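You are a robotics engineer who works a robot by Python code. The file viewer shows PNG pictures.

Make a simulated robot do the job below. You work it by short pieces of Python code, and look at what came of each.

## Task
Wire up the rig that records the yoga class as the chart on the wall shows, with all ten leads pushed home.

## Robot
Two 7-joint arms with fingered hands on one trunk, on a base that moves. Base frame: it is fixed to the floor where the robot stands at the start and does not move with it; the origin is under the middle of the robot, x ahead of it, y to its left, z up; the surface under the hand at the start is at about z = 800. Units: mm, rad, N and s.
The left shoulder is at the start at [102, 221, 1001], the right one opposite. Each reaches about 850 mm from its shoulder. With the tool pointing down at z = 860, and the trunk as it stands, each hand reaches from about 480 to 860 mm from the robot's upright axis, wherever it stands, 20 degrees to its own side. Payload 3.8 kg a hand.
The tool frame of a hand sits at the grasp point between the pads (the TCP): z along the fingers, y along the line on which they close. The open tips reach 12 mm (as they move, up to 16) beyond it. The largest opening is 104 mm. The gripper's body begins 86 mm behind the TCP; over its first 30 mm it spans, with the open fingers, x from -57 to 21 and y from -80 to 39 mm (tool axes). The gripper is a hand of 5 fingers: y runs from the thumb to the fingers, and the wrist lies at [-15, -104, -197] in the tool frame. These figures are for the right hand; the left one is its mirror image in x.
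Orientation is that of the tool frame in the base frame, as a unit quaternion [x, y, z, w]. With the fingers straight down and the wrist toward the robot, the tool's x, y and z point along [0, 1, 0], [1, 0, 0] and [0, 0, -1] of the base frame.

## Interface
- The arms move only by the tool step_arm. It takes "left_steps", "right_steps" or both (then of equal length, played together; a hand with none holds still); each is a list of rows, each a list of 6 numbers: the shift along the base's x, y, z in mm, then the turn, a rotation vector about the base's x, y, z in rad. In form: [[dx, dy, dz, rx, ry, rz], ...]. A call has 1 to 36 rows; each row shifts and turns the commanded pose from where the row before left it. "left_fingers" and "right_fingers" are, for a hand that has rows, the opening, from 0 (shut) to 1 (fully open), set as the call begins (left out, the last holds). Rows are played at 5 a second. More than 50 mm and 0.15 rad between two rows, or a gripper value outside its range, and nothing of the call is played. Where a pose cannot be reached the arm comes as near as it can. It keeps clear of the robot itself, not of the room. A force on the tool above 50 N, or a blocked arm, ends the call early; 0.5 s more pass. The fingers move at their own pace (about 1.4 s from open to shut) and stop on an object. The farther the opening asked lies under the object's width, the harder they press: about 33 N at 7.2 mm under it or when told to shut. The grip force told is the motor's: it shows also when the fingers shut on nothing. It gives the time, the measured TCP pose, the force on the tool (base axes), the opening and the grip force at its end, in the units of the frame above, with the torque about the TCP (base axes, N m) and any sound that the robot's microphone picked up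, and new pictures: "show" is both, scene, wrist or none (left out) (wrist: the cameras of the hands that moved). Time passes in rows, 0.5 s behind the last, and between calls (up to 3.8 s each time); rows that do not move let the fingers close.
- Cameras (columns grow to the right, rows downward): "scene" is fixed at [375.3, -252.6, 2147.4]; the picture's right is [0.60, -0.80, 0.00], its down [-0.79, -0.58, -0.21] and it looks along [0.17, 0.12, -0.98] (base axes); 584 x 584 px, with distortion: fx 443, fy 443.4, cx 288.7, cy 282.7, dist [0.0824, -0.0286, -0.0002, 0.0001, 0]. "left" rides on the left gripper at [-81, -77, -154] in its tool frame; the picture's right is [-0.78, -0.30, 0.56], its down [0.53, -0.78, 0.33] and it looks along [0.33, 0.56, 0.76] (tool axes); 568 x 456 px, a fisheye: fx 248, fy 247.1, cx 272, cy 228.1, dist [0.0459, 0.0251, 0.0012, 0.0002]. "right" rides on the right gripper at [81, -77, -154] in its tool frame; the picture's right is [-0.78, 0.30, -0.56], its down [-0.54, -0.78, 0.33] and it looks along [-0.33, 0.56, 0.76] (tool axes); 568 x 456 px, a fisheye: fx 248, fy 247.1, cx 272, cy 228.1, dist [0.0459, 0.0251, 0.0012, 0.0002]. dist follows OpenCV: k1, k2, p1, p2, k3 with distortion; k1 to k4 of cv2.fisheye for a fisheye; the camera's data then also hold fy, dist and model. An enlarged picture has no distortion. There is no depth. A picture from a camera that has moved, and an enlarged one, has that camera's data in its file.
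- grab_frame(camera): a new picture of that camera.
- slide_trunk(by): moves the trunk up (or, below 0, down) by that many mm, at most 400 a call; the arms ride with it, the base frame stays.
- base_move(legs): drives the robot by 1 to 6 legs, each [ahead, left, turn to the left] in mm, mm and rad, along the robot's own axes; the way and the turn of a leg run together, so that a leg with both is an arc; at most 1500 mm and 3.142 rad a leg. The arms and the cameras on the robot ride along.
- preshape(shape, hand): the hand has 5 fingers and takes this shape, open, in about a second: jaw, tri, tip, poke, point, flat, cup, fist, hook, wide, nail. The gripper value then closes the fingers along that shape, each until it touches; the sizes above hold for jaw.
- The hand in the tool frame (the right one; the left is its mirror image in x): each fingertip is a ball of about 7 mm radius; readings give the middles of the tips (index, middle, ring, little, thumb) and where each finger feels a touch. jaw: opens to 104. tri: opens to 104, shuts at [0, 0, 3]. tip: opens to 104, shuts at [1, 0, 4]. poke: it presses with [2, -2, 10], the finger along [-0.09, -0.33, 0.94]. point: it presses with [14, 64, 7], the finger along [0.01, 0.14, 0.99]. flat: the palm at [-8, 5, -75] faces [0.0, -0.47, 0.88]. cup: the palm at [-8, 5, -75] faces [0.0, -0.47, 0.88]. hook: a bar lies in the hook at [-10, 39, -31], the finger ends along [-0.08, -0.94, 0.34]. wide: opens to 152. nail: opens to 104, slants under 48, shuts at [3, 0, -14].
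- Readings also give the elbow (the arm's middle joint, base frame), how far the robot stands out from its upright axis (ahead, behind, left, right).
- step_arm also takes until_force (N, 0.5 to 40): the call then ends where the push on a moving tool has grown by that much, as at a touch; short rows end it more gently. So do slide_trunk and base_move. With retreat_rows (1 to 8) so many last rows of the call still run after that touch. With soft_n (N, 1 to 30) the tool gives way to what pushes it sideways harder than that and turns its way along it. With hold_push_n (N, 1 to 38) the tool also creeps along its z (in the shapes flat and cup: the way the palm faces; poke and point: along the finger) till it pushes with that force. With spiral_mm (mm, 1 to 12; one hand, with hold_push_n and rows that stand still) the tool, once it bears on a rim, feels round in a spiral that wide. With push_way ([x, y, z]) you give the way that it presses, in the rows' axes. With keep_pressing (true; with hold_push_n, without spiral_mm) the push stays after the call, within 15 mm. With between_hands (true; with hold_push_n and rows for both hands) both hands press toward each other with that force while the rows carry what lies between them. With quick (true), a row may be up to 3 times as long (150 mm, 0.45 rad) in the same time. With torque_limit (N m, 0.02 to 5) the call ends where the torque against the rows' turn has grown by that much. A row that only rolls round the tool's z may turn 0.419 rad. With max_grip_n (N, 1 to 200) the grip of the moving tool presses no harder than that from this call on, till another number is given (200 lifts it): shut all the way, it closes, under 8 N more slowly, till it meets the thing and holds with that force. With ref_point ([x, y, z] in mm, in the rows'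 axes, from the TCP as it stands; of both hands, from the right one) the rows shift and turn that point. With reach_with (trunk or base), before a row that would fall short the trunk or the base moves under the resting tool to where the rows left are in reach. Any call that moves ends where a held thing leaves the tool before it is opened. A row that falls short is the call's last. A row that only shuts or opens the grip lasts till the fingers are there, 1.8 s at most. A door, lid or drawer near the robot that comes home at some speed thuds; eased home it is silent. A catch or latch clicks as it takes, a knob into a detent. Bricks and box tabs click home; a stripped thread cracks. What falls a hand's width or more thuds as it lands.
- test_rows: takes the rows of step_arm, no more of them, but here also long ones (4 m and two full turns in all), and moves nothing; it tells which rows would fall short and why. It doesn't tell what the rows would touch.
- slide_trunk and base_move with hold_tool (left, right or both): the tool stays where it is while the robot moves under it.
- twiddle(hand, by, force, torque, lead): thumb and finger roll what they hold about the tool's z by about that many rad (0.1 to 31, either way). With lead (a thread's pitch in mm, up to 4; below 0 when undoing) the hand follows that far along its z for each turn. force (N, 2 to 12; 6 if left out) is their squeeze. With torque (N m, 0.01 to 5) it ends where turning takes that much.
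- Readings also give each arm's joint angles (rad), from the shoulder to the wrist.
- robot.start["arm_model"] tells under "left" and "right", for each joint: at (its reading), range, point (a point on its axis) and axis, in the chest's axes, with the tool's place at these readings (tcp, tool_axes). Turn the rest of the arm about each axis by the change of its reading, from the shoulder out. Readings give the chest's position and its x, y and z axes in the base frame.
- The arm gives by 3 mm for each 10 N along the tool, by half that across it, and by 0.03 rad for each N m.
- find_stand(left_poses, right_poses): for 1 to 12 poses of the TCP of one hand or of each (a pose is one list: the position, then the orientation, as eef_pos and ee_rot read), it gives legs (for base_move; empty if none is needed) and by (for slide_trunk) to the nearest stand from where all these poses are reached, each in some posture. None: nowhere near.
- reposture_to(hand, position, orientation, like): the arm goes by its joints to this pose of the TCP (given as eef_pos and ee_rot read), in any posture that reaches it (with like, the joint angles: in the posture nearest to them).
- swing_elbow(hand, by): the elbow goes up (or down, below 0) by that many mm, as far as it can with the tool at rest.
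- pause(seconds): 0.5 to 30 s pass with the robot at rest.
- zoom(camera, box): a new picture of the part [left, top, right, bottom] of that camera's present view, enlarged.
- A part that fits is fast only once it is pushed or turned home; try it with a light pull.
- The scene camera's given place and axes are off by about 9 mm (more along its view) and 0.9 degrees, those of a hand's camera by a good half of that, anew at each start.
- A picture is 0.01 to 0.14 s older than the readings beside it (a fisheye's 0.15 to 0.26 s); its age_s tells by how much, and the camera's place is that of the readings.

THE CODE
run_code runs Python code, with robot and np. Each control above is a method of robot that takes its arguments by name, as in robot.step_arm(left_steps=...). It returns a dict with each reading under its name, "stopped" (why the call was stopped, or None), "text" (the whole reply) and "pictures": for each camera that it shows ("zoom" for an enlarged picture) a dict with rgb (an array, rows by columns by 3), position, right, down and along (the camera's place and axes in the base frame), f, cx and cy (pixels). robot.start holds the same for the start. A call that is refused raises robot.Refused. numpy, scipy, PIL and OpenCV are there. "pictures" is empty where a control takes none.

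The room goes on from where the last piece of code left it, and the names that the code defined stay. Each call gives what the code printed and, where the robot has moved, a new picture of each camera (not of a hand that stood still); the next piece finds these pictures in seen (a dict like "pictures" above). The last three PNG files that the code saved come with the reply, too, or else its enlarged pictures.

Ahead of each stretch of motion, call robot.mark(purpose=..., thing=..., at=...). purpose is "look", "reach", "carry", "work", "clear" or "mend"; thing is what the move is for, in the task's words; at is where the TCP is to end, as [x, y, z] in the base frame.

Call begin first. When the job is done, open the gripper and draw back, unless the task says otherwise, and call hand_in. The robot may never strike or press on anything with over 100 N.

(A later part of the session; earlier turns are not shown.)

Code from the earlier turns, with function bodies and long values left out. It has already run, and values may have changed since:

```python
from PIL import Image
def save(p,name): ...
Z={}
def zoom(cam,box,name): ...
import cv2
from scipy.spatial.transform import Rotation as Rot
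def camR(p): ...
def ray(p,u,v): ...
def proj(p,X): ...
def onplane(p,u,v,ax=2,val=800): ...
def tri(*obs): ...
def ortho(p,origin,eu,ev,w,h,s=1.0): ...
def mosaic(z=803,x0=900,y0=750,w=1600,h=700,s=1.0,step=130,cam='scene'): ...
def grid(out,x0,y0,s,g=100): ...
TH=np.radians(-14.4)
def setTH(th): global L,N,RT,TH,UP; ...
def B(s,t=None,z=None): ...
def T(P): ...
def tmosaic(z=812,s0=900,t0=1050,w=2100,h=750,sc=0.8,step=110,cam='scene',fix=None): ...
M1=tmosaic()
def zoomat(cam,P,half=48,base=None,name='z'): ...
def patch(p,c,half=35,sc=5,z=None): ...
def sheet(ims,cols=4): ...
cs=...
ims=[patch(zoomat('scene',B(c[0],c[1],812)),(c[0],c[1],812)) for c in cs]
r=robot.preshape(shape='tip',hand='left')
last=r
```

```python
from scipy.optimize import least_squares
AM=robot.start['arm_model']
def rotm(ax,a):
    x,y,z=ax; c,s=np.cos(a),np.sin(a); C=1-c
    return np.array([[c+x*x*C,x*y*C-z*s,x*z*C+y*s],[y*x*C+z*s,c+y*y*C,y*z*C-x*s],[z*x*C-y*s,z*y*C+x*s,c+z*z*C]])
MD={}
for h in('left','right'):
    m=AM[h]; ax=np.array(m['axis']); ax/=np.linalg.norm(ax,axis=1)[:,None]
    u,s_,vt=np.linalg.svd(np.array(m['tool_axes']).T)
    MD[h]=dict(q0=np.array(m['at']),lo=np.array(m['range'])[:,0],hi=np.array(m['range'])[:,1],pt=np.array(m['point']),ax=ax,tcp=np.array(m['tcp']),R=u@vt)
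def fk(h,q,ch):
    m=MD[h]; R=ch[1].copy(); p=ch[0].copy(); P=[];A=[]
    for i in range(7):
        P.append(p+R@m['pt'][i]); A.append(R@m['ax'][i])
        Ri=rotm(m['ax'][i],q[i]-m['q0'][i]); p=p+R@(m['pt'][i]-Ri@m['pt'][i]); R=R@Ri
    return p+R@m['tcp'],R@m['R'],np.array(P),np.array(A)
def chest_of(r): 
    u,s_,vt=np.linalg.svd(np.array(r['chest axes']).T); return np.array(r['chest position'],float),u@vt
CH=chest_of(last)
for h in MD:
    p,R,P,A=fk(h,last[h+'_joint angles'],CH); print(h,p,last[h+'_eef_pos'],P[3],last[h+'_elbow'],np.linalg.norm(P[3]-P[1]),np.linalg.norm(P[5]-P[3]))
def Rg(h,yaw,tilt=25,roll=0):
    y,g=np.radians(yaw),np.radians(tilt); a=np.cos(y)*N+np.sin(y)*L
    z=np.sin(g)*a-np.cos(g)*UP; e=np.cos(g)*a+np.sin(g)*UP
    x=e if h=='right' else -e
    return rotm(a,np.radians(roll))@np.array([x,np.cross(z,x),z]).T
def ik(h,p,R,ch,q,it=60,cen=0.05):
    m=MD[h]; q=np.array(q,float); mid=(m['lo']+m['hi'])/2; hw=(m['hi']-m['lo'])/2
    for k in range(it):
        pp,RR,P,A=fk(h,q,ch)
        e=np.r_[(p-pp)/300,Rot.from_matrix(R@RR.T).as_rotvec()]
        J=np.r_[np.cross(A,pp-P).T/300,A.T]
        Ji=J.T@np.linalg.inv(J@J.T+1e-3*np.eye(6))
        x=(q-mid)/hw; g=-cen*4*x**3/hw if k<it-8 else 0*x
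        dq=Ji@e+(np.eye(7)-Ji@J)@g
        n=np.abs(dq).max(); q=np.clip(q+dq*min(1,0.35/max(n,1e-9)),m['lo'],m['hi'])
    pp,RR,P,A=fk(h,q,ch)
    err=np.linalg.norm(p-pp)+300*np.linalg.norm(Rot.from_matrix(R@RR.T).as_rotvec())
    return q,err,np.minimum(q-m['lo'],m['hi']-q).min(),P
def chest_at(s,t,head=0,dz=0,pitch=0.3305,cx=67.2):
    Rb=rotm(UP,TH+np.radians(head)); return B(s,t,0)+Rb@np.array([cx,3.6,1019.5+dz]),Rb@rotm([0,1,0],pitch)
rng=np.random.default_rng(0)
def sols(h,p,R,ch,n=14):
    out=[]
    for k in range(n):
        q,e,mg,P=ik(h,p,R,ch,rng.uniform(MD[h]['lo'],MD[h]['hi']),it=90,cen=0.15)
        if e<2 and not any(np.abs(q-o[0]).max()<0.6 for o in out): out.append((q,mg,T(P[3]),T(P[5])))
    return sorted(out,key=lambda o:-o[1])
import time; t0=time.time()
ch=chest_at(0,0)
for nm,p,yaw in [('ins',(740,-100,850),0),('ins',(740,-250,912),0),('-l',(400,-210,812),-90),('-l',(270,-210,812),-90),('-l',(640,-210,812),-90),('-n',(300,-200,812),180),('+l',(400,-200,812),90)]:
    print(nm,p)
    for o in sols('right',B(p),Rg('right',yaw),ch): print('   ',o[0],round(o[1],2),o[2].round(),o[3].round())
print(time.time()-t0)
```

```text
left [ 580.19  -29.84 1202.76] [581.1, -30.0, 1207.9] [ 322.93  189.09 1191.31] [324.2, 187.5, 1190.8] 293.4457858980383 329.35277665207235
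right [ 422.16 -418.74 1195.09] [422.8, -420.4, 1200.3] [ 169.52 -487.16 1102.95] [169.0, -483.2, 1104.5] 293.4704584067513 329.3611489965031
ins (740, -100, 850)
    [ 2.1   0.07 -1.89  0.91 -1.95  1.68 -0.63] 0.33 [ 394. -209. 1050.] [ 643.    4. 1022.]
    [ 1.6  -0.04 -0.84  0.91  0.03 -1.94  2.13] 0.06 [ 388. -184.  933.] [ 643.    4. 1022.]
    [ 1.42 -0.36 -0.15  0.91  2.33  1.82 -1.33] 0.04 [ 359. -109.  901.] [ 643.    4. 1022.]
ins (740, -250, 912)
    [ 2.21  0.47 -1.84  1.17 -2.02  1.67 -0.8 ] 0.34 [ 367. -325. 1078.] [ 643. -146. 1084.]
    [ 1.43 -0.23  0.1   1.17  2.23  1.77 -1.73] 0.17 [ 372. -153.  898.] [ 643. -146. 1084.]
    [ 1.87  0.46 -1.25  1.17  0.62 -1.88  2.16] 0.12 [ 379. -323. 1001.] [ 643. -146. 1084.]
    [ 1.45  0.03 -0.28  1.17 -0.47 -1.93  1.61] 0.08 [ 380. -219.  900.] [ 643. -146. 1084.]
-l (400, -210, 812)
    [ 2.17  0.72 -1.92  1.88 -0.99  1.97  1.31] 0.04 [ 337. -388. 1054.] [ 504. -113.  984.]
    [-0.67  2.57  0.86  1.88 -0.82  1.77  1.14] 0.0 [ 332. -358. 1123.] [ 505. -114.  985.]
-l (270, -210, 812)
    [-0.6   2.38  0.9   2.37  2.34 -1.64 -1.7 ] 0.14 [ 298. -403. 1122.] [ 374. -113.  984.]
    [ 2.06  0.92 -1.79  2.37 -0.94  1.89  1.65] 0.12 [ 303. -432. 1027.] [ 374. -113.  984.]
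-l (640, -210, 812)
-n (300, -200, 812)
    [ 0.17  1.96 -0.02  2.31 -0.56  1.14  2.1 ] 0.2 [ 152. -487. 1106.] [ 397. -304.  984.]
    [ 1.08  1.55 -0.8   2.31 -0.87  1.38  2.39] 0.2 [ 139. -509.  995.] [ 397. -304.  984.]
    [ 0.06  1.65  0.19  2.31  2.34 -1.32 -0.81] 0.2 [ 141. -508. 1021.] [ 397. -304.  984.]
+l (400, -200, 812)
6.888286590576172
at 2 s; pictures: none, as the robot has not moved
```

```python
def quat(R): return Rot.from_matrix(R).as_quat()
def pose7(p,R): return [float(x) for x in p]+[float(x) for x in quat(R)]
for dz in (150,300):
  ch=chest_at(0,0,dz=dz,pitch=0.15,cx=50)
  print('dz',dz)
  for nm,p,yaw in [('ins',(740,-200,850),0),('ins',(640,-200,850),0),('ins',(540,-200,912),0),('ins',(640,0,912),0),('-l',(450,-210,812),-90),('-l',(350,-210,812),-90),('-l',(270,-210,812),-90),('-n',(300,-200,812),180),('-n',(450,-200,812),180),('+l',(450,-200,812),90),('+l',(650,-200,812),90)]:
    print(nm,p)
    for o in sols('right',B(p),Rg('right',yaw),ch,10)[:3]: print('   ',o[0],round(o[1],2),o[2].round(),o[3].round())
```

```text
dz 150
ins (740, -200, 850)
    [ 1.65  0.25 -1.92  0.92 -2.16  1.42 -0.57] 0.58 [ 379. -262. 1127.] [ 643.  -96. 1022.]
    [ 1.08  0.08 -0.63  0.92 -0.22 -1.62  2.09] 0.39 [ 340. -222. 1003.] [ 643.  -96. 1022.]
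    [ 0.98 -0.22 -0.03  0.92  2.3   1.48 -1.3 ] 0.18 [ 320. -152.  988.] [ 643.  -96. 1022.]
ins (640, -200, 850)
    [ 1.77  0.5  -2.03  1.53 -2.15  1.57 -0.26] 0.44 [ 360. -333. 1159.] [ 543.  -96. 1022.]
    [ 0.6  -0.16 -0.2   1.53  2.35  1.7  -1.41] 0.24 [ 241. -166.  912.] [ 543.  -96. 1022.]
    [ 0.65  0.01 -0.36  1.53 -0.58 -1.8   1.86] 0.21 [ 254. -211.  915.] [ 543.  -96. 1022.]
ins (540, -200, 912)
    [ 2.01  0.66 -2.11  2.02 -2.03  1.72 -0.06] 0.29 [ 330. -376. 1215.] [ 443.  -96. 1084.]
    [ 0.39 -0.19 -0.27  2.02  2.21  1.9  -1.63] 0.1 [ 185. -153.  888.] [ 443.  -96. 1084.]
    [ 0.41 -0.11 -0.31  2.02 -0.85 -1.96  1.56] 0.05 [ 192. -175.  886.] [ 443.  -96. 1084.]
ins (640, 0, 912)
    [ 1.83 -0.09 -1.98  1.1  -1.88  1.72 -0.26] 0.29 [ 378. -165. 1178.] [ 543.  104. 1084.]
-l (450, -210, 812)
    [ 1.68  0.49 -2.03  1.44 -1.24  1.8   1.05] 0.21 [ 359. -332. 1134.] [ 554. -113.  984.]
    [ 1.56  0.53 -1.84  1.44  1.78 -1.9  -2.06] 0.11 [ 351. -342. 1107.] [ 554. -113.  984.]
-l (350, -210, 812)
    [ 1.67  0.68 -2.03  1.87 -1.28  1.71  1.31] 0.29 [ 333. -380. 1134.] [ 454. -113.  984.]
    [ 1.54  0.72 -1.88  1.87  1.78 -1.81 -1.81] 0.2 [ 323. -389. 1107.] [ 454. -113.  984.]
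-l (270, -210, 812)
    [ 1.61  0.79 -2.03  2.15 -1.36  1.67  1.51] 0.34 [ 312. -406. 1120.] [ 374. -113.  984.]
    [ 1.48  0.83 -1.89  2.15  1.73 -1.75 -1.62] 0.25 [ 300. -413. 1098.] [ 374. -113.  984.]
-n (300, -200, 812)
    [ 0.77  1.35 -1.1   2.09 -1.17  1.19  2.19] 0.42 [ 153. -497. 1094.] [ 397. -304.  984.]
    [ 0.54  1.32 -0.85  2.09  1.93 -1.24 -0.93] 0.42 [ 145. -494. 1078.] [ 397. -304.  984.]
    [-0.81  2.13  0.26  2.09 -0.54  0.78  1.77] 0.34 [ 238. -461. 1227.] [ 397. -304.  984.]
-n (450, -200, 812)
    [ 1.29  0.97 -1.48  1.49 -1.01  1.35  2.06] 0.66 [ 264. -441. 1081.] [ 547. -304.  984.]
    [ 0.99  0.91 -1.05  1.49  1.92 -1.5  -1.01] 0.51 [ 248. -433. 1036.] [ 547. -304.  984.]
+l (450, -200, 812)
    [-0.19  1.13 -0.12  2.26  0.78 -0.74  0.89] 0.25 [  76. -480. 1029.] [ 346. -297.  984.]
    [ 0.31  1.45 -0.73  2.26 -2.49  0.54 -1.86] 0.25 [ 121. -505. 1106.] [ 346. -297.  984.]
+l (650, -200, 812)
    [ 0.8   0.81 -0.75  1.5   1.05 -0.82  0.56] 1.01 [ 238. -414.  998.] [ 546. -297.  984.]
    [ 1.25  0.96 -1.42  1.5  -1.89  0.55 -2.4 ] 0.61 [ 263. -440. 1075.] [ 546. -297.  984.]
    [-1.07  2.51  0.45  1.5   1.16  0.03  1.55] 0.06 [ 327. -380. 1217.] [ 546. -297.  984.]
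dz 300
ins (740, -200, 850)
ins (640, -200, 850)
    [ 0.6   0.07 -0.49  1.18 -0.5  -1.5   2.18] 0.47 [ 241. -223. 1056.] [ 543.  -96. 1022.]
ins (540, -200, 912)
    [ 1.64  0.55 -2.15  1.79 -2.3   1.59  0.05] 0.42 [ 349. -350. 1271.] [ 443.  -96. 1084.]
    [ 0.24  0.02 -0.37  1.79 -0.7  -1.69  1.94] 0.32 [ 143. -214. 1019.] [ 443.  -96. 1084.]
ins (640, 0, 912)
    [ 1.43 -0.2  -1.96  0.75 -2.19  1.57 -0.28] 0.2 [ 356. -131. 1218.] [ 543.  104. 1084.]
    [ 1.   -0.25 -0.98  0.75 -0.16 -1.72  2.52] 0.15 [ 310. -122. 1138.] [ 543.  104. 1084.]
-l (450, -210, 812)
    [ 1.28  0.31 -1.91  0.98 -1.51  1.7   0.88] 0.31 [ 345. -280. 1177.] [ 554. -113.  984.]
    [ 1.17  0.33 -1.69  0.98  1.45 -1.79 -2.26] 0.22 [ 332. -285. 1157.] [ 554. -113.  984.]
-l (350, -210, 812)
    [ 1.28  0.53 -1.97  1.48 -1.54  1.6   1.17] 0.41 [ 326. -341. 1184.] [ 454. -113.  984.]
    [ 1.13  0.57 -1.77  1.48  1.46 -1.71 -1.97] 0.29 [ 305. -350. 1159.] [ 454. -113.  984.]
-l (270, -210, 812)
    [ 1.21  0.65 -1.98  1.75 -1.64  1.56  1.36] 0.45 [ 302. -372. 1175.] [ 374. -113.  984.]
    [ 1.09  0.68 -1.83  1.75  1.41 -1.65 -1.79] 0.36 [ 283. -379. 1157.] [ 374. -113.  984.]
-n (300, -200, 812)
    [ 0.7   1.09 -1.32  1.7  -1.25  1.03  1.94] 0.81 [ 181. -463. 1176.] [ 397. -304.  984.]
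    [ 0.38  1.01 -0.89  1.7   1.71 -1.19 -1.16] 0.81 [ 148. -452. 1142.] [ 397. -304.  984.]
-n (450, -200, 812)
    [ 0.79  0.64 -0.97  1.05  1.71 -1.44 -1.31] 0.57 [ 254. -371. 1119.] [ 547. -304.  984.]
    [ 1.52 -0.22  2.42  1.05  1.44  1.45  0.85] 0.14 [ 369. -172. 1228.] [ 547. -304.  984.]
+l (450, -200, 812)
    [ 0.18  1.07 -0.8   1.86  0.42 -0.37  1.14] 0.66 [ 116. -464. 1151.] [ 346. -297.  984.]
    [ 0.07  1.01 -0.65  1.86 -2.62  0.41 -2.17] 0.24 [ 100. -456. 1137.] [ 346. -297.  984.]
    [ 1.2   1.15 -2.02  1.86  2.8   0.35 -0.83] 0.06 [ 208. -473. 1226.] [ 346. -297.  984.]
+l (650, -200, 812)
    [ 0.71  0.58 -0.79  1.07  1.15 -0.54  0.21] 0.98 [ 244. -359. 1102.] [ 546. -297.  984.]
    [ 0.53  0.15  0.04  1.07  0.67 -0.87 -0.18] 0.55 [ 225. -261. 1051.] [ 546. -297.  984.]
    [ 1.46  0.6  -2.26  1.07  0.73  0.06  1.69] 0.3 [ 330. -365. 1224.] [ 546. -297.  984.]
at 2 s; pictures: none, as the robot has not moved
```

```python
SOCK=dict(H6=(206,912),HOUT=(160,912),M5=(104,912),ML=(63,912),MR=(23,912),MIC=(-30,912),XL=(-65,912),XR=(-100,912),REC=(-135,912),ROOM=(-170,912),X12=(-205,912),CIN=(-260,912),C9=(-307,912),SIN=(-366,912),S15=(-412,912),
          P5=(132,848),P6=(15,848),P9=(-101,848),P12=(-219,848),P15=(-336,848))
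SP={k:B(756,*v) for k,v in SOCK.items()}
CAL={c:np.zeros(6) for c in('left','right','scene')}
def fixp(p,cam,cal=None):
    c=CAL[cam] if cal is None else cal; R=camR(p); q=dict(p)
    q['position']=np.array(p['position'])+R@c[:3]; R2=R@Rot.from_rotvec(c[3:]).as_matrix()
    q['right'],q['down'],q['along']=R2.T; return q
def meta(p): return {k:v for k,v in p.items() if k!='rgb'}
def ringfind(p,P,half=16,sc=6):
    c=T(P); im,ok=ortho(p,B(c[0],c[1]+half,c[2]+half),-L,-UP,2*half*sc+1,2*half*sc+1,sc)
    g=im.astype(np.float32).min(2)
    n=9*sc; yy,xx=np.mgrid[-n:n+1,-n:n+1]/sc; rr=np.hypot(xx,yy)
    t=((rr>2.8)&(rr<6.3)).astype(np.float32); t=cv2.GaussianBlur(t,(0,0),0.6*sc)
    m=cv2.matchTemplate(g,t,cv2.TM_CCOEFF_NORMED); _,sv,_,(u,v)=cv2.minMaxLoc(m)
    edge=u in(0,m.shape[1]-1) or v in(0,m.shape[0]-1)
    u+=n; v+=n; X=B(c[0],c[1]+half-u/sc,c[2]+half-v/sc)
    im=im.copy(); cv2.circle(im,(u,v),int(6.3*sc),(255,0,0),1); cv2.circle(im,(u,v),1,(255,0,0),-1)
    return X,(0 if edge or not ok.all() else sv),im
OBS=[]
def seesockets(cam,names=None,thr=0.72,half=16,tag=''):
    base=robot.grab_frame(camera=cam)['pictures'][cam]; fb=fixp(base,cam); ims=[]; got={}
    for k in names or SP:
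        P=SP[k]; d=P-fb['position']; D=np.linalg.norm(d)
        if d@fb['along']<0.4*D or d@N<0.16*D: continue
        u,v=proj(fb,P)[0]; H,W=base['rgb'].shape[:2]
        if not(12<u<W-12 and 12<v<H-12): continue
        hf=int(max(24 if cam!='scene' else 40,base['f']*26/D)); l=int(np.clip(round(u-hf),0,W-2*hf)); t=int(np.clip(round(v-hf),0,H-2*hf))
        try: z=robot.zoom(camera=cam,box=[l,t,l+2*hf,t+2*hf])['pictures']['zoom']
        except robot.Refused as e: continue
        fz=fixp(z,cam); X,sv,im=ringfind(fz,P,half)
        cv2.putText(im,'%s %.2f'%(k,sv),(2,12),0,0.45,(0,255,0) if sv>thr else (255,0,0),1); ims.append(im)
        if sv>thr:
            o=dict(cam=cam,p=meta(z),uv=proj(fz,X)[0],name=k,tag=tag,D=D,sv=sv); OBS.append(o); got[k]=(T(X)-T(P))[1:].round(1)
    return got,ims
allims=[]
for c in('left','right','scene'):
    g,ims=seesockets(c,half=20 if c!='scene' else 20,tag='t0'); print(c,g); allims+=ims
Image.fromarray(sheet([cv2.resize(i,(160,160),interpolation=cv2.INTER_AREA) for i in allims],10)).save('a.png')
robot.mark(purpose="reach",thing="black power lead",at=[655,-321,815])
r=robot.slide_trunk(by=180,hold_tool='both'); print(r['text']); last=r
```

```text
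left {'H6': array([-1.7,  9.3]), 'M5': array([-0.8,  6.2]), 'ML': array([-0.2,  4.7]), 'MR': array([-0.8,  3.5]), 'XL': array([-0.2,  0.5]), 'XR': array([-0.5, -0.7]), 'REC': array([-0.7, -1.5]), 'CIN': array([-2.3, -5.5]), 'P5': array([-1.3,  8. ]), 'P6': array([0.2, 3.8]), 'P9': array([-0.7, -0.7])}
right {'M5': array([-0.3,  2.5]), 'ML': array([-0.2,  2.2]), 'MR': array([-1.2,  2. ]), 'XL': array([-1. ,  1.3]), 'XR': array([-1.3,  1.2]), 'REC': array([-1.5,  1. ]), 'X12': array([-1.8,  0.5]), 'CIN': array([-1.8,  0.2]), 'S15': array([-3. , -0.7])}
scene {}
time: 5.2
left_eef_pos: [581.2, -30.4, 1206.7]
left_ee_rot: [0.708, 0.707, -0.001, -0.001]
left_force: [0.0, -0.1, 0.4]
left_torque: [-0.02, -0.03, 0.02]
left_finger_gap: 104.0
left_finger_force: 0.1
left_shape: tip
left_fingertips: [[-0.2, 57.9, 2.3], [9.1, -3.8, -46.8], [25.1, -7.1, -54.6], [37.6, -8.5, -60.0], [0.2, -59.4, 2.0]]
left_joint angles: [1.984, 0.204, -1.452, 1.251, -1.88, 1.524, -2.105]
left_elbow: [309.1, 252.2, 1302.8]
right_eef_pos: [423.6, -420.0, 1198.5]
right_ee_rot: [0.707, 0.707, -0.001, -0.001]
right_force: [-0.5, -0.3, -1.1]
right_torque: [-0.02, 0.04, 0.03]
right_finger_gap: 104.0
right_finger_force: 0.0
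right_shape: tip
right_fingertips: [[0.6, 58.8, 2.5], [-9.4, -4.1, -47.2], [-25.8, -6.6, -54.7], [-36.2, -8.1, -61.8], [-0.3, -59.2, 1.9]]
right_joint angles: [2.482, 1.604, -1.815, 1.934, 1.545, -1.517, 0.332]
right_elbow: [53.2, -512.5, 1213.1]
trunk travel left (down, up): [-280.0, 176.0]
robot x, y, heading: [-2.8, -3.0, -0.003]
stands out: [648.0, 317.0, 321.0, 575.0]
chest position: [-4.9, 0.5, 1213.2]
chest axes: [[0.9965, 0.0, -0.0835], [0.0, 1.0, 0.0001], [0.0835, -0.0001, 0.9965]]
at 5 s; pictures: scene, a.png
```

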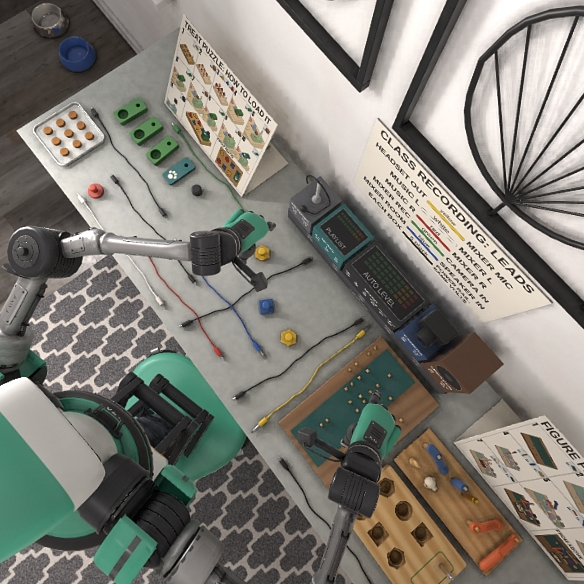

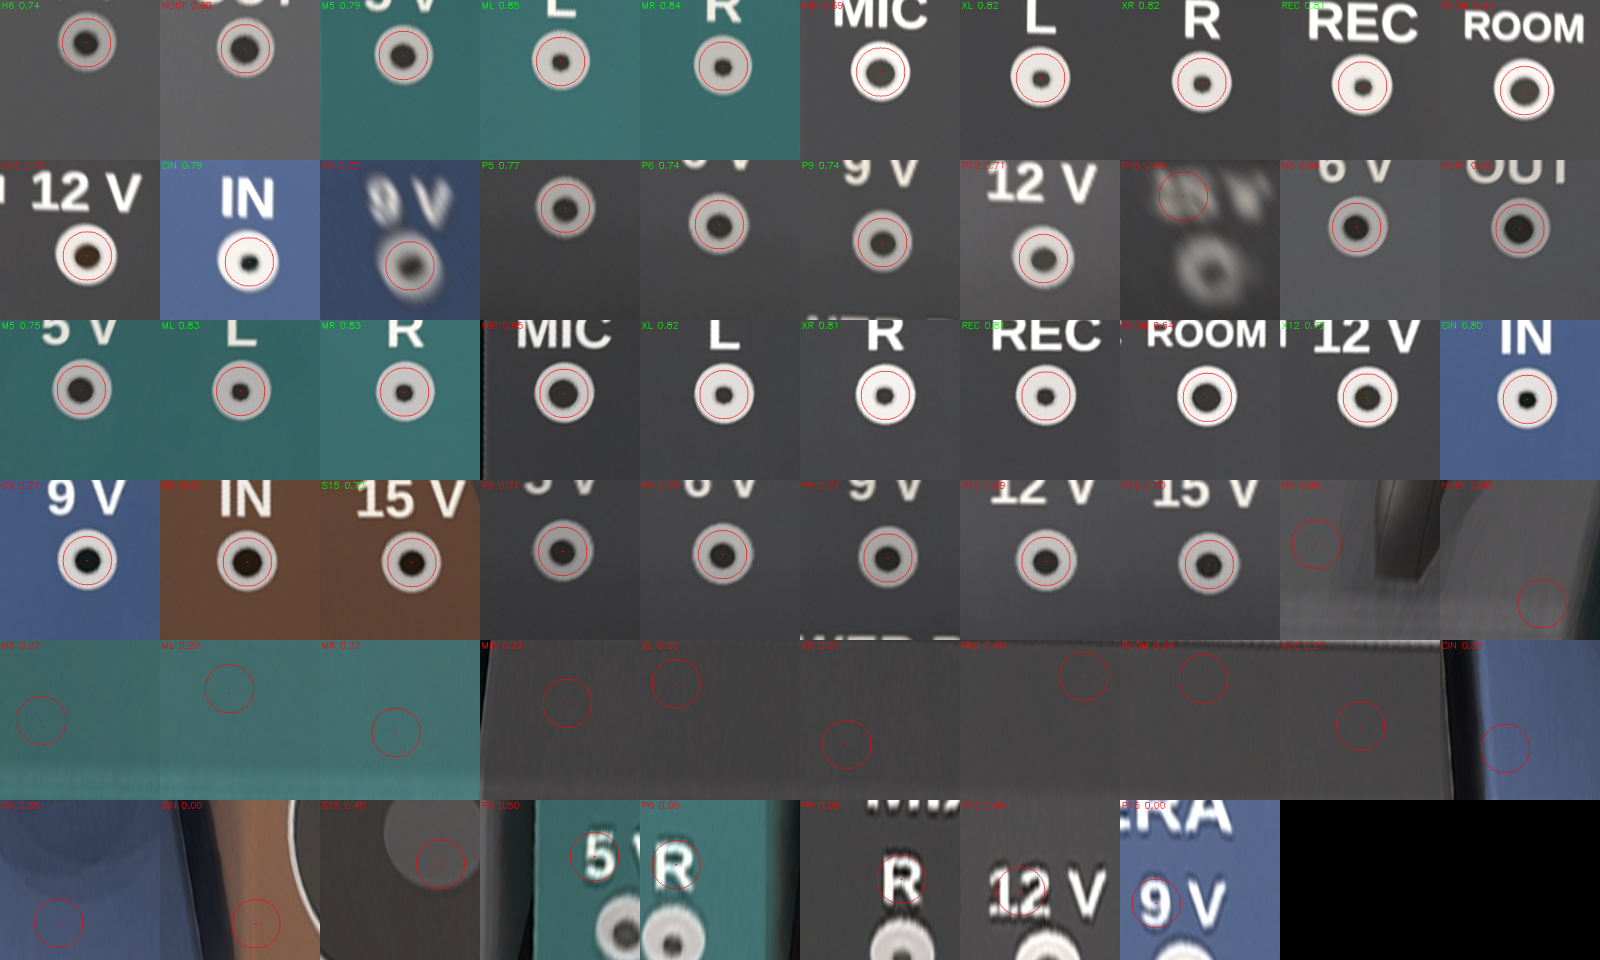

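```python
HOLE={k:3.2 for k in SP}
for k in('HOUT','MIC','ROOM','SIN'): HOLE[k]=3.7
for k in('ML','MR','XL','XR','REC','CIN'): HOLE[k]=2.2
def ringfind(p,P,half=16,sc=6,hole=3.2):
    c=T(P); im,ok=ortho(p,B(c[0],c[1]+half,c[2]+half),-L,-UP,2*half*sc+1,2*half*sc+1,sc)
    g=im.astype(np.float32).min(2)
    n=int(9.5*sc); yy,xx=np.mgrid[-n:n+1,-n:n+1]/sc; rr=np.hypot(xx,yy)
    t=((rr>hole)&(rr<7.5)).astype(np.float32); t=cv2.GaussianBlur(t,(0,0),0.5*sc)
    m=cv2.matchTemplate(g,t,cv2.TM_CCOEFF_NORMED); _,sv,_,(u,v)=cv2.minMaxLoc(m)
    edge=u in(0,m.shape[1]-1) or v in(0,m.shape[0]-1)
    okk=ok[v:v+2*n+1,u:u+2*n+1].all()
    u+=n; v+=n; X=B(c[0],c[1]+half-u/sc,c[2]+half-v/sc)
    im=im.copy(); cv2.circle(im,(u,v),int(7.5*sc),(255,0,0),1); cv2.circle(im,(u,v),1,(255,0,0),-1)
    return X,(0 if edge or not okk else sv),im
def seesockets(cam,names=None,thr=0.86,half=16,tag='',store=True,graze=0.16):
    base=robot.grab_frame(camera=cam)['pictures'][cam]; fb=fixp(base,cam); ims=[]; got={}
    for k in names or SP:
        P=SP[k]; d=P-fb['position']; D=np.linalg.norm(d)
        if d@fb['along']<0.4*D or d@N<graze*D: continue
        u,v=proj(fb,P)[0]; H,W=base['rgb'].shape[:2]
        if not(12<u<W-12 and 12<v<H-12): continue
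        hf=int(max(24 if cam!='scene' else 40,base['f']*26/D)); l=int(np.clip(round(u-hf),0,W-2*hf)); t=int(np.clip(round(v-hf),0,H-2*hf))
        try: z=robot.zoom(camera=cam,box=[l,t,l+2*hf,t+2*hf])['pictures']['zoom']
        except robot.Refused as e: continue
        fz=fixp(z,cam); X,sv,im=ringfind(fz,P,half,hole=HOLE[k])
        cv2.putText(im,'%s %.2f'%(k,sv),(2,12),0,0.45,(0,255,0) if sv>thr else (255,0,0),1); ims.append(im)
        if sv>thr:
            if store: OBS.append(dict(cam=cam,p=meta(z),uv=proj(fz,X)[0],name=k,tag=tag,D=D,sv=sv))
            got[k]=tuple(float(x) for x in (T(X)-T(P))[1:].round(1))
    return got,ims
OBS=[]
CAL['scene'][3:]=camR(robot.start['pictures']['scene']).T@(-L*0.0135)
allims=[]
for c in('left','right','scene'):
    g,ims=seesockets(c,half=20 if c!='scene' else 28,tag='t1',thr=0.86 if c!='scene' else 0.7); print(c,g); allims+=ims
Image.fromarray(sheet([cv2.resize(i,(130,130),interpolation=cv2.INTER_AREA) for i in allims],12)).save('a.png')
zoom('scene',[100,330,290,520],'sb')
zoom('right',[0,310,140,450],'rb')
```

```text
left {'M5': (-0.3, 10.2), 'ML': (0.5, 8.7), 'MR': (0.3, 7.2), 'MIC': (1.2, 5.2), 'XL': (1.5, 4.2), 'XR': (1.5, 3.2), 'REC': (1.5, 1.8), 'ROOM': (1.0, 0.3), 'X12': (0.8, -0.7), 'CIN': (0.3, -2.8), 'C9': (0.2, -4.0), 'P6': (1.5, 8.2), 'P9': (1.3, 3.7), 'P12': (1.8, -1.0), 'P15': (0.3, -4.7)}
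right {'H6': (0.5, 3.8), 'HOUT': (-0.2, 3.7), 'M5': (-1.0, 3.3), 'ML': (-0.8, 3.2), 'MR': (-2.2, 3.0), 'MIC': (-1.8, 2.7), 'XL': (-1.8, 2.5), 'XR': (-2.3, 2.3), 'REC': (-2.5, 2.2), 'ROOM': (-2.7, 2.0), 'X12': (-3.0, 1.8), 'CIN': (-3.0, 1.7), 'C9': (-3.0, 1.3), 'SIN': (-3.0, 1.0), 'S15': (-4.2, 0.8), 'P5': (-1.5, 3.0), 'P6': (-1.3, 2.3), 'P9': (-3.0, 1.7), 'P12': (-2.7, 1.2), 'P15': (-3.5, 0.5)}
scene {'H6': (1.2, -3.2), 'HOUT': (-0.5, -4.5), 'M5': (-2.5, -5.7), 'ML': (-3.2, -6.8), 'MR': (-5.2, -8.0), 'MIC': (-6.5, -9.3), 'XL': (-7.5, -10.2), 'XR': (-9.0, -11.0), 'REC': (-10.0, -12.0), 'ROOM': (-11.3, -13.2), 'X12': (-12.5, -13.8), 'CIN': (-14.3, -15.3), 'C9': (-16.2, -16.5), 'SIN': (-18.2, -18.2), 'P5': (-2.2, -8.3), 'P6': (-5.2, -11.3), 'P9': (-9.8, -14.7), 'P12': (-12.8, -18.0)}
at 5 s; pictures: a.png, sb.png, rb.png
```

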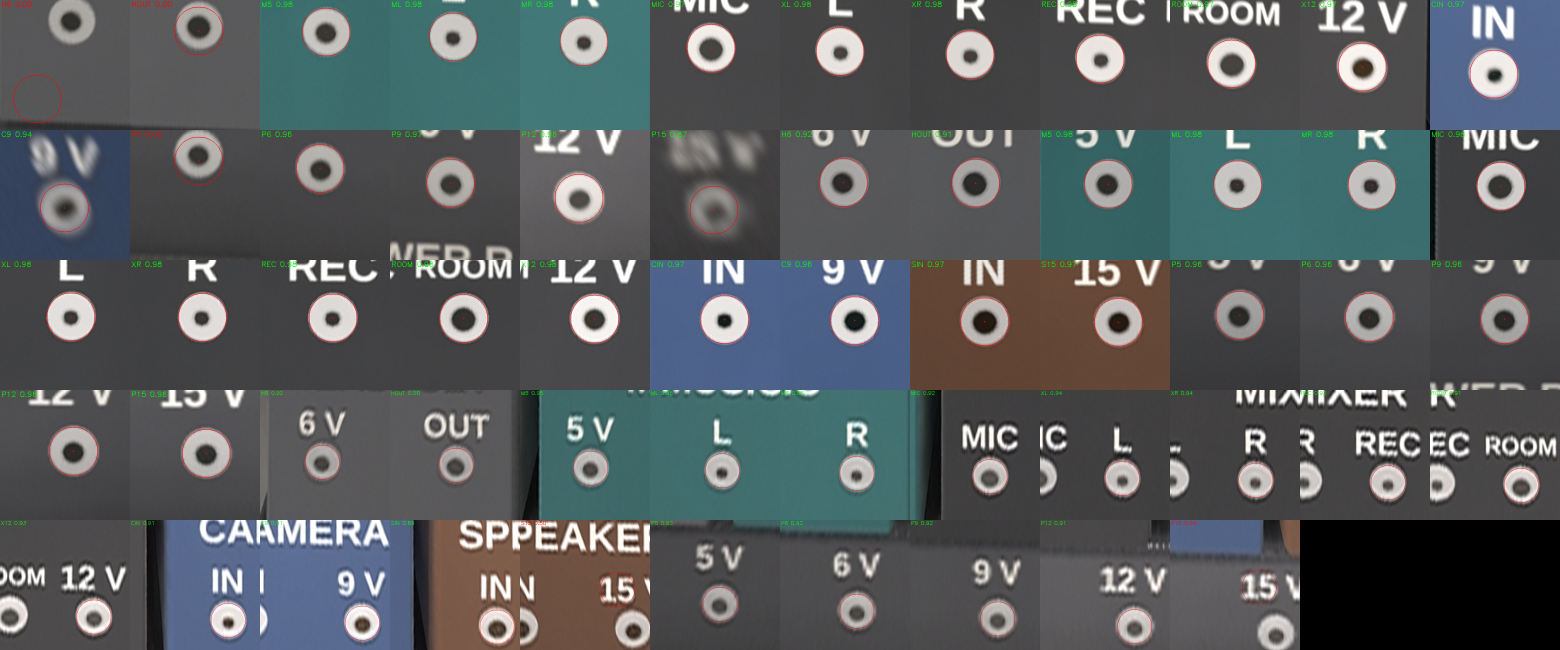

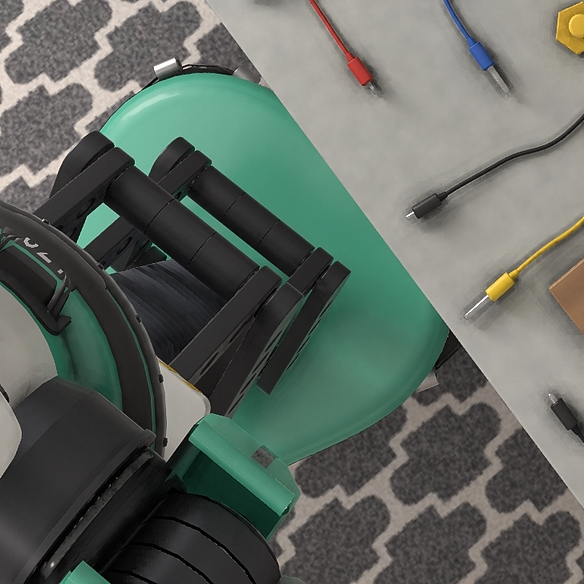

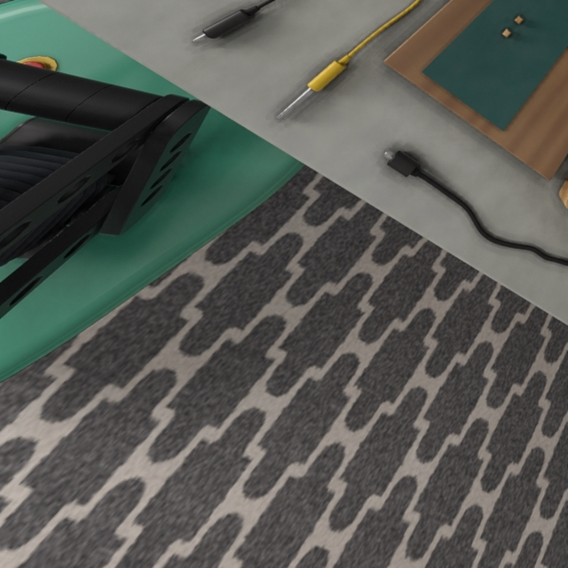

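```python
NAMES=list(SOCK); PTS={}   # extra points name-> initial xyz, prior z (or None)
ZPRI={}
FIT=dict(s=756.,th=0.,zu=912.,zl=848.,t={k:float(SOCK[k][0]) for k in NAMES})
def bundle(obs=None,verbose=True,vs=(0.8,0.002)):
    global SP,VIEW
    obs=obs or OBS
    views=sorted({(o['cam'],o['tag']) for o in obs if o['cam']!='scene'}); pn=[k for k in PTS if any(o['name']==k for o in obs)]
    x0=np.r_[CAL['left'],CAL['right'],CAL['scene'],FIT['s'],FIT['th'],FIT['zu'],FIT['zl'],[FIT['t'][k] for k in NAMES],np.zeros(6*len(views)),np.ravel([PTS[k] for k in pn])]
    nv0=42; np0=42+6*len(views)
    Rs=np.array([camR(o['p']) for o in obs]); Ps=np.array([o['p']['position'] for o in obs],float)
    dirs=np.array([camR(o['p']).T@ray(o['p'],*o['uv'])[1] for o in obs])
    e1=np.cross(dirs,[0,1,0.]); e1/=np.linalg.norm(e1,axis=1)[:,None]; e2=np.cross(dirs,e1)
    ci=np.array([['left','right','scene'].index(o['cam']) for o in obs]); vi=np.array([views.index((o['cam'],o['tag'])) if o['cam']!='scene' else len(views) for o in obs])
    pi=np.array([(NAMES+pn).index(o['name']) for o in obs]); sg=np.array([o.get('sg',0.3) for o in obs])
    low=np.array([k[0]=='P' for k in NAMES])
    def points(x):
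        t=x[22:42]; S=B(np.stack([x[18]+x[19]*t,t,np.where(low,x[21],x[20])],1))
        return np.r_[S,x[np0:].reshape(-1,3)]
    def res(x,parts=False):
        cal=x[:18].reshape(3,6); vw=np.r_[x[nv0:np0].reshape(-1,6),np.zeros((1,6))]
        d=cal[ci]+vw[vi]; X=points(x)[pi]
        c=np.einsum('nij,ni->nj',Rs,X-Ps)-d[:,:3]; c=Rot.from_rotvec(-d[:,3:]).apply(c)
        r=np.stack([(c*e1).sum(1),(c*e2).sum(1)],1)
        if parts: return r
        pr=[cal[:2,:3].ravel()/3.5,cal[:2,3:].ravel()/0.006,cal[2,:3]/np.array([7,7,14]),cal[2,3:]/0.011,vw[:-1,:3].ravel()/vs[0],vw[:-1,3:].ravel()/vs[1],(x[22:42]-[SOCK[k][0] for k in NAMES])/30]
        PP=x[np0:].reshape(-1,3); pr.append(np.array([(PP[i,2]-ZPRI[k][0])/ZPRI[k][1] for i,k in enumerate(pn) if k in ZPRI]))
        return np.r_[(r/sg[:,None]).ravel(),np.concatenate(pr)]
    xs=np.ones_like(x0); 
    for b in list(range(0,18,6))+list(range(nv0,np0,6)): xs[b+3:b+6]=0.002
    xs[19]=0.002
    sol=least_squares(res,x0,x_scale=xs,loss='soft_l1',f_scale=2.5); x=sol.x
    for i,c in enumerate(('left','right','scene')): CAL[c]=x[6*i:6*i+6].copy()
    FIT.update(s=x[18],th=x[19],zu=x[20],zl=x[21],t=dict(zip(NAMES,x[22:42])))
    P=points(x); SP=dict(zip(NAMES,P[:20]))
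    for i,k in enumerate(pn): PTS[k]=P[20+i]
    VIEW={v:x[nv0+6*i:nv0+6*i+6] for i,v in enumerate(views)}
    if verbose:
        sd=np.sqrt(np.diag(np.linalg.pinv(sol.jac.T@sol.jac))); r=res(x,True)
        for i,c in enumerate(CAL): print(c,CAL[c][:3],CAL[c][3:]*1000,'sd',sd[6*i:6*i+3],sd[6*i+3:6*i+6]*1000)
        print('s %.1f th %.4f zu %.1f zl %.1f'%tuple(x[18:22]),'sd',sd[18:22],'rms',np.sqrt((r**2).mean()).round(2),'max',np.abs(r).max().round(2))
        print({k:round(float(v),1) for k,v in FIT['t'].items()})
        if verbose>1:
            for v in views: print(v,VIEW[v][:3],VIEW[v][3:]*1000)
bundle(verbose=2)
fs,fr=fixp(Z['sb'],'scene'),fixp(Z['rb'],'right')
for a,b in [((340,268),(203,105)),((293,286),(170,98)),((272,390),(115,234)),((427,207),(228,23)),((500,287),(328,76)),((570,418),(404,163))]:
    X,e=tri((fs,*a),(fr,*b)); print(X,T(X),e)
print(T(onplane(fs,449,330,2,805)),T(onplane(fs,205,0,2,805)))
```

```text
left [-2.7   0.17 -1.79] [-4.42  6.78 -6.15] sd [2.82 2.64 2.82] [4.09 3.43 4.03]
right [-0.64  1.41  1.67] [-3.1   1.65  2.95] sd [2.65 2.98 2.64] [4.05 3.66 3.68]
scene [ 2.04 -2.37 13.41] [13.23 11.42 -1.71] sd [ 3.99  4.32 10.06] [3.42 3.31 4.33]
s 762.1 th 0.0081 zu 905.5 zl 840.0 sd [4.7  0.   6.95 7.84] rms 0.07 max 0.22
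{'H6': 211.3, 'HOUT': 163.6, 'M5': 105.7, 'ML': 64.0, 'MR': 22.2, 'MIC': -31.6, 'XL': -67.3, 'XR': -103.3, 'REC': -138.9, 'ROOM': -174.8, 'X12': -210.5, 'CIN': -266.2, 'C9': -313.9, 'SIN': -373.5, 'S15': -421.1, 'P5': 133.8, 'P6': 14.5, 'P9': -105.0, 'P12': -224.3, 'P15': -343.7}
('left', 't1') [-0.14  0.01 -0.09] [-0.47  0.69 -0.64]
('right', 't1') [-0.03  0.07  0.09] [-0.34  0.18  0.32]
[ 128.9  -110.2   440.64] [152.26 -74.68 440.64] [1.5, 1.5]
[ 96.39 -67.56 402.88] [110.16 -41.47 402.88] [22.1, 22.1]
[ -38.96 -126.74  372.  ] [  -6.21 -132.45  372.  ] [0.8, 0.8]
[ 276.42 -171.47  815.2 ] [310.38 -97.34 815.2 ] [0.7, 0.7]
[ 258.34 -269.07  806.98] [ 317.14 -196.37  806.98] [0.3, 0.3]
[ 207.82 -384.71  817.87] [ 296.96 -320.94  817.87] [2.6, 2.6]
[ 257.56 -196.35  805.  ] [261.58 190.09 805.  ]
at 5 s; pictures: none, as the robot has not moved
```

```python
from scipy.spatial.transform import Slerp
from scipy.ndimage import gaussian_filter1d
setTH(TH-0.0082); 
FIT['th']=0; FIT['t']={k:float(T(SP[k])[1]) for k in NAMES}; SOCK={k:(FIT['t'][k],0) for k in NAMES}; bundle()
TILT=32
def cur(h,r=None):
    r=r or last; return np.array(r[h+'_eef_pos'],float),Rot.from_quat(r[h+'_ee_rot']).as_matrix()
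def dense(start,wps,blend,vmax,wmax):
    P=[start[0]]+[np.array(w[0],float) for w in wps]; R=[start[1]]+[w[1] for w in wps]
    for i in range(1,len(R)):
        if R[i] is None: R[i]=R[i-1]
    d=[max(np.linalg.norm(P[i+1]-P[i])/(wps[i][2] if len(wps[i])>2 else vmax),np.linalg.norm(Rot.from_matrix(R[i+1]@R[i].T).as_rotvec())/wmax,1e-3) for i in range(len(wps))]
    tt=np.r_[0,np.cumsum(d)]; pad=2.0*blend
    ts=np.linspace(-pad,tt[-1]+pad,400); tc=np.clip(ts,0,tt[-1])
    PP=np.stack([np.interp(tc,tt,np.array(P)[:,k]) for k in range(3)],1)
    Q=Slerp(tt,Rot.from_matrix(np.array(R)))(tc).as_quat()
    for i in range(1,len(Q)):
        if Q[i]@Q[i-1]<0: Q[i]*=-1
    sg=blend/(ts[1]-ts[0])
    if blend>0:
        PP=gaussian_filter1d(PP,sg,axis=0,mode='nearest',truncate=2.0); Q=gaussian_filter1d(Q,sg,axis=0,mode='nearest',truncate=2.0)
    return PP,Q/np.linalg.norm(Q,axis=1)[:,None],ts[-1]-ts[0]
def plan(paths,blend=0.7,vmax=44,wmax=0.135,n=None,starts=None):
    D={h:dense(starts[h] if starts else cur(h),w,blend,vmax,wmax) for h,w in paths.items() if w}
    n=max(n or 1,int(np.ceil(max(d[2] for d in D.values())))); out={}
    for h,(PP,Q,_) in D.items():
        f=np.linspace(0,len(PP)-1,n+1); P=np.stack([np.interp(f,np.arange(len(PP)),PP[:,k]) for k in range(3)],1)
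        R=Slerp(np.arange(len(Q)),Rot.from_quat(Q))(f)
        rows=np.c_[np.diff(P,axis=0),(R[1:]*R[:-1].inv()).as_rotvec()]
        out[h]=dict(rows=rows,P=P,R=R.as_matrix())
    return out
def simpath(h,pl,q=None,ch=None,show=True):
    q=np.array(last[h+'_joint angles'] if q is None else q); ch=ch or chest_of(last); worst=(9,0,0); emax=0; Ps=[]
    for i,(p,R) in enumerate(zip(pl['P'],pl['R'])):
        q,e,mg,P=ik(h,p-[0,0,3],R,ch,q,it=16,cen=0.05); emax=max(emax,e); Ps.append(P)
        m=np.minimum(q-MD[h]['lo'],MD[h]['hi']-q)
        if mg<worst[0]: worst=(round(float(mg),2),i,int(m.argmin())+1)
    if show: print(h,'sim err %.1f'%emax,'margin,row,joint',worst,'q',q,'elbow',T(P[3]).round())
    return q,np.array(Ps)
def brief(r,hs=('left','right')):
    for h in hs:
        p,R=cur(h,r); e=R[:,0]*(1 if h=='right' else -1); a=T(e*np.cos(np.radians(TILT))+R[:,2]*np.sin(np.radians(TILT)))
        print(h,'T',T(p).round(1),'yaw %.1f pitch %.1f'%(np.degrees(np.arctan2(a[1],a[0])),np.degrees(np.arcsin(a[2]))),'F',T(r[h+'_force']).round(1),'gap',r[h+'_finger_gap'],'grip',r[h+'_finger_force'],'q',np.array(r[h+'_joint angles']))
    known=('left_','right_','time','trunk travel','robot x','stands out','chest ')
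    ex=[l for l in r['text'].split('\n') if not l.startswith(known) or 'touch' in l or 'mean' in l]
    print('  t',r['time'],'stopped:',r['stopped'],'|',' | '.join(ex))
def rowsl(a): return [[round(float(x),3 if i<3 else 5) for i,x in enumerate(r)] for r in a]
def check(pl):
    n=len(next(iter(pl.values()))['rows']); k=int(np.ceil(n/36)); a={}
    for h,v in pl.items():
        idx=list(range(0,n,k))+[n]; P=v['P'][idx]; R=Rot.from_matrix(v['R'][idx])
        a[h+'_steps']=rowsl(np.c_[np.diff(P,axis=0),(R[1:]*R[:-1].inv()).as_rotvec()])
    r=robot.test_rows(**a); return r
def play(pl,lf=None,rf=None,quiet=False,tail=0,**kw):
    global last
    R={h:np.r_[v['rows'],np.zeros((tail,6))] for h,v in pl.items()}; n=len(next(iter(R.values())))
    k=int(np.ceil(n/36)); cuts=np.linspace(0,n,k+1).round().astype(int)
    for j in range(k):
        a={h+'_steps':rowsl(v[cuts[j]:cuts[j+1]]) for h,v in R.items()}
        if j==0:
            if lf is not None: a['left_fingers']=lf
            if rf is not None: a['right_fingers']=rf
        last=robot.step_arm(**a,**kw)
        if last['stopped']: break
    if not quiet: brief(last,list(pl))
    return last
def basepose(r=None):
    x,y,hd=(r or last)['robot x, y, heading']; return T([x,y,0])[:2],hd-TH
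def leg(fr,to):
    th=to[2]-fr[2]; d=rotm(UP,-fr[2])@(np.array([to[0]-fr[0],to[1]-fr[1],0.]))
    if abs(th)<1e-4: return [float(d[0]),float(d[1]),float(th)]
    a,b=np.sin(th)/th,(1-np.cos(th))/th; v=np.linalg.solve([[a,-b],[b,a]],d[:2]); return [float(v[0]),float(v[1]),float(th)]
def drive(*stands,**kw):
    global last
    (s,t),hd=basepose(); fr=(s,t,hd); legs=[]
    for st in stands:
        to=(st[0],st[1],np.radians(st[2]) if len(st)>2 else 0.); legs.append(leg(fr,to)); fr=to
    last=robot.base_move(legs=legs,**kw); bp=basepose(); print('base',bp[0].round(1),round(np.degrees(bp[1]),2)); brief(last); return last
def chest_for(s,t,head=0):
    x,y,hd=last['robot x, y, heading']; c,Rc=chest_of(last); Rb=rotm(UP,TH+np.radians(head)-hd)
    return B(s,t,0)+Rb@(c-[x,y,0]),Rb@Rc
ch=chest_for(75,-40)
for nm,p,yaw in [('pre',(600,-170,980),0),('far',(700,-158,812),-7),('P12',(747,-218,840),0),('X12',(747,-204,905),0),('near',(370,-110,812),-187),('mid',(450,-300,900),-90)]:
    print(nm,p)
    for o in sols('right',B(p),Rg('right',yaw,TILT),ch,14)[:3]: print('   ',o[0],round(o[1],2),o[2].round(),o[3].round())
for z in (550,650,750): print(z,onplane(fs,298,283,2,z))
print(robot.test_rows(right_steps=[[0,0,-50,0,0,0]]))
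```

```text
left [-2.63  0.06 -1.68] [-4.3   6.95 -6.01] sd [2.81 2.64 2.81] [4.08 3.43 4.02]
right [-0.33  1.96  1.71] [-3.35  1.79  3.07] sd [2.64 3.01 2.64] [4.05 3.66 3.68]
scene [ 2.1  -2.48 11.52] [13.09 11.59 -1.5 ] sd [4.   4.32 9.97] [3.42 3.3  4.32]
s 762.8 th 0.0001 zu 904.3 zl 838.6 sd [4.66 0.   6.92 7.81] rms 0.07 max 0.22
{'H6': 217.9, 'HOUT': 170.0, 'M5': 112.0, 'ML': 70.2, 'MR': 28.3, 'MIC': -25.7, 'XL': -61.4, 'XR': -97.5, 'REC': -133.2, 'ROOM': -169.1, 'X12': -204.9, 'CIN': -260.8, 'C9': -308.6, 'SIN': -368.4, 'S15': -416.2, 'P5': 140.2, 'P6': 20.6, 'P9': -99.3, 'P12': -218.8, 'P15': -338.5}
pre (600, -170, 980)
    [ 2.01  0.38 -2.14  1.85 -1.93  1.67  0.07] 0.33 [ 383. -342. 1288.] [ 483.  -66. 1139.]
    [ 0.44 -0.24 -0.41  1.85  2.18  1.9  -1.42] 0.11 [ 237. -176.  950.] [ 483.  -66. 1139.]
    [ 0.47 -0.16 -0.46  1.85 -0.87 -1.97  1.77] 0.04 [ 248. -198.  950.] [ 483.  -66. 1139.]
far (700, -158, 812)
    [ 1.43  0.07 -2.01  0.96 -2.23  1.51 -0.12] 0.47 [ 398. -251. 1127.] [596. -40. 971.]
    [ 0.78 -0.09 -0.66  0.96 -0.48 -1.64  2.43] 0.31 [ 317. -213.  997.] [596. -40. 971.]
    [ 0.68 -0.26 -0.32  0.96  2.29  1.54 -0.85] 0.14 [ 295. -172.  990.] [596. -40. 971.]
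P12 (747, -218, 840)
    [ 0.84  0.05 -0.62  1.   -0.38 -1.51  2.24] 0.45 [ 332. -255. 1008.] [ 630. -114.  999.]
    [ 0.74 -0.18 -0.19  1.    2.34  1.39 -1.09] 0.22 [ 312. -199.  995.] [ 630. -114.  999.]
X12 (747, -204, 905)
    [ 1.63  0.26 -1.99  1.12 -2.21  1.46 -0.33] 0.55 [ 403. -306. 1185.] [ 630. -100. 1064.]
    [ 0.91  0.08 -0.67  1.12 -0.3  -1.67  2.19] 0.34 [ 346. -261. 1024.] [ 630. -100. 1064.]
    [ 0.78 -0.2  -0.22  1.12  2.36  1.53 -1.18] 0.2 [ 320. -193. 1005.] [ 630. -100. 1064.]
near (370, -110, 812)
    [ 0.65  0.83 -1.05  1.82  1.72 -1.22 -0.61] 0.7 [ 243. -456. 1031.] [ 474. -228.  971.]
    [ 1.03  0.91 -1.51  1.82 -1.18  1.    2.46] 0.54 [ 281. -469. 1087.] [ 474. -228.  971.]
mid (450, -300, 900)
    [ 1.75  0.62 -2.12  1.63 -1.24  1.86  1.13] 0.15 [ 368. -406. 1214.] [ 554. -183. 1059.]
    [ 1.63  0.67 -1.96  1.63  1.81 -1.95 -1.98] 0.06 [ 361. -416. 1188.] [ 554. -183. 1059.]
550 [106.7  -91.51 550.  ]
650 [ 123.99 -101.59  650.  ]
750 [ 141.27 -111.66  750.  ]
{'stopped': None, 'text': 'every row is in reach\nright fingertips at the last pose, as now bent (base frame): [[481.0, -420.0, 1143.0], [419.0, -429.0, 1192.0], [416.0, -445.0, 1200.0], [415.0, -456.0, 1207.0], [363.0, -420.0, 1143.0]]', 'every row is in reach': '', 'right fingertips at the last pose, as now bent (base frame)': [[481.0, -420.0, 1143.0], [419.0, -429.0, 1192.0], [416.0, -445.0, 1200.0], [415.0, -456.0, 1207.0], [363.0, -420.0, 1143.0]], 'pictures': {}}
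at 5 s; pictures: scene
```

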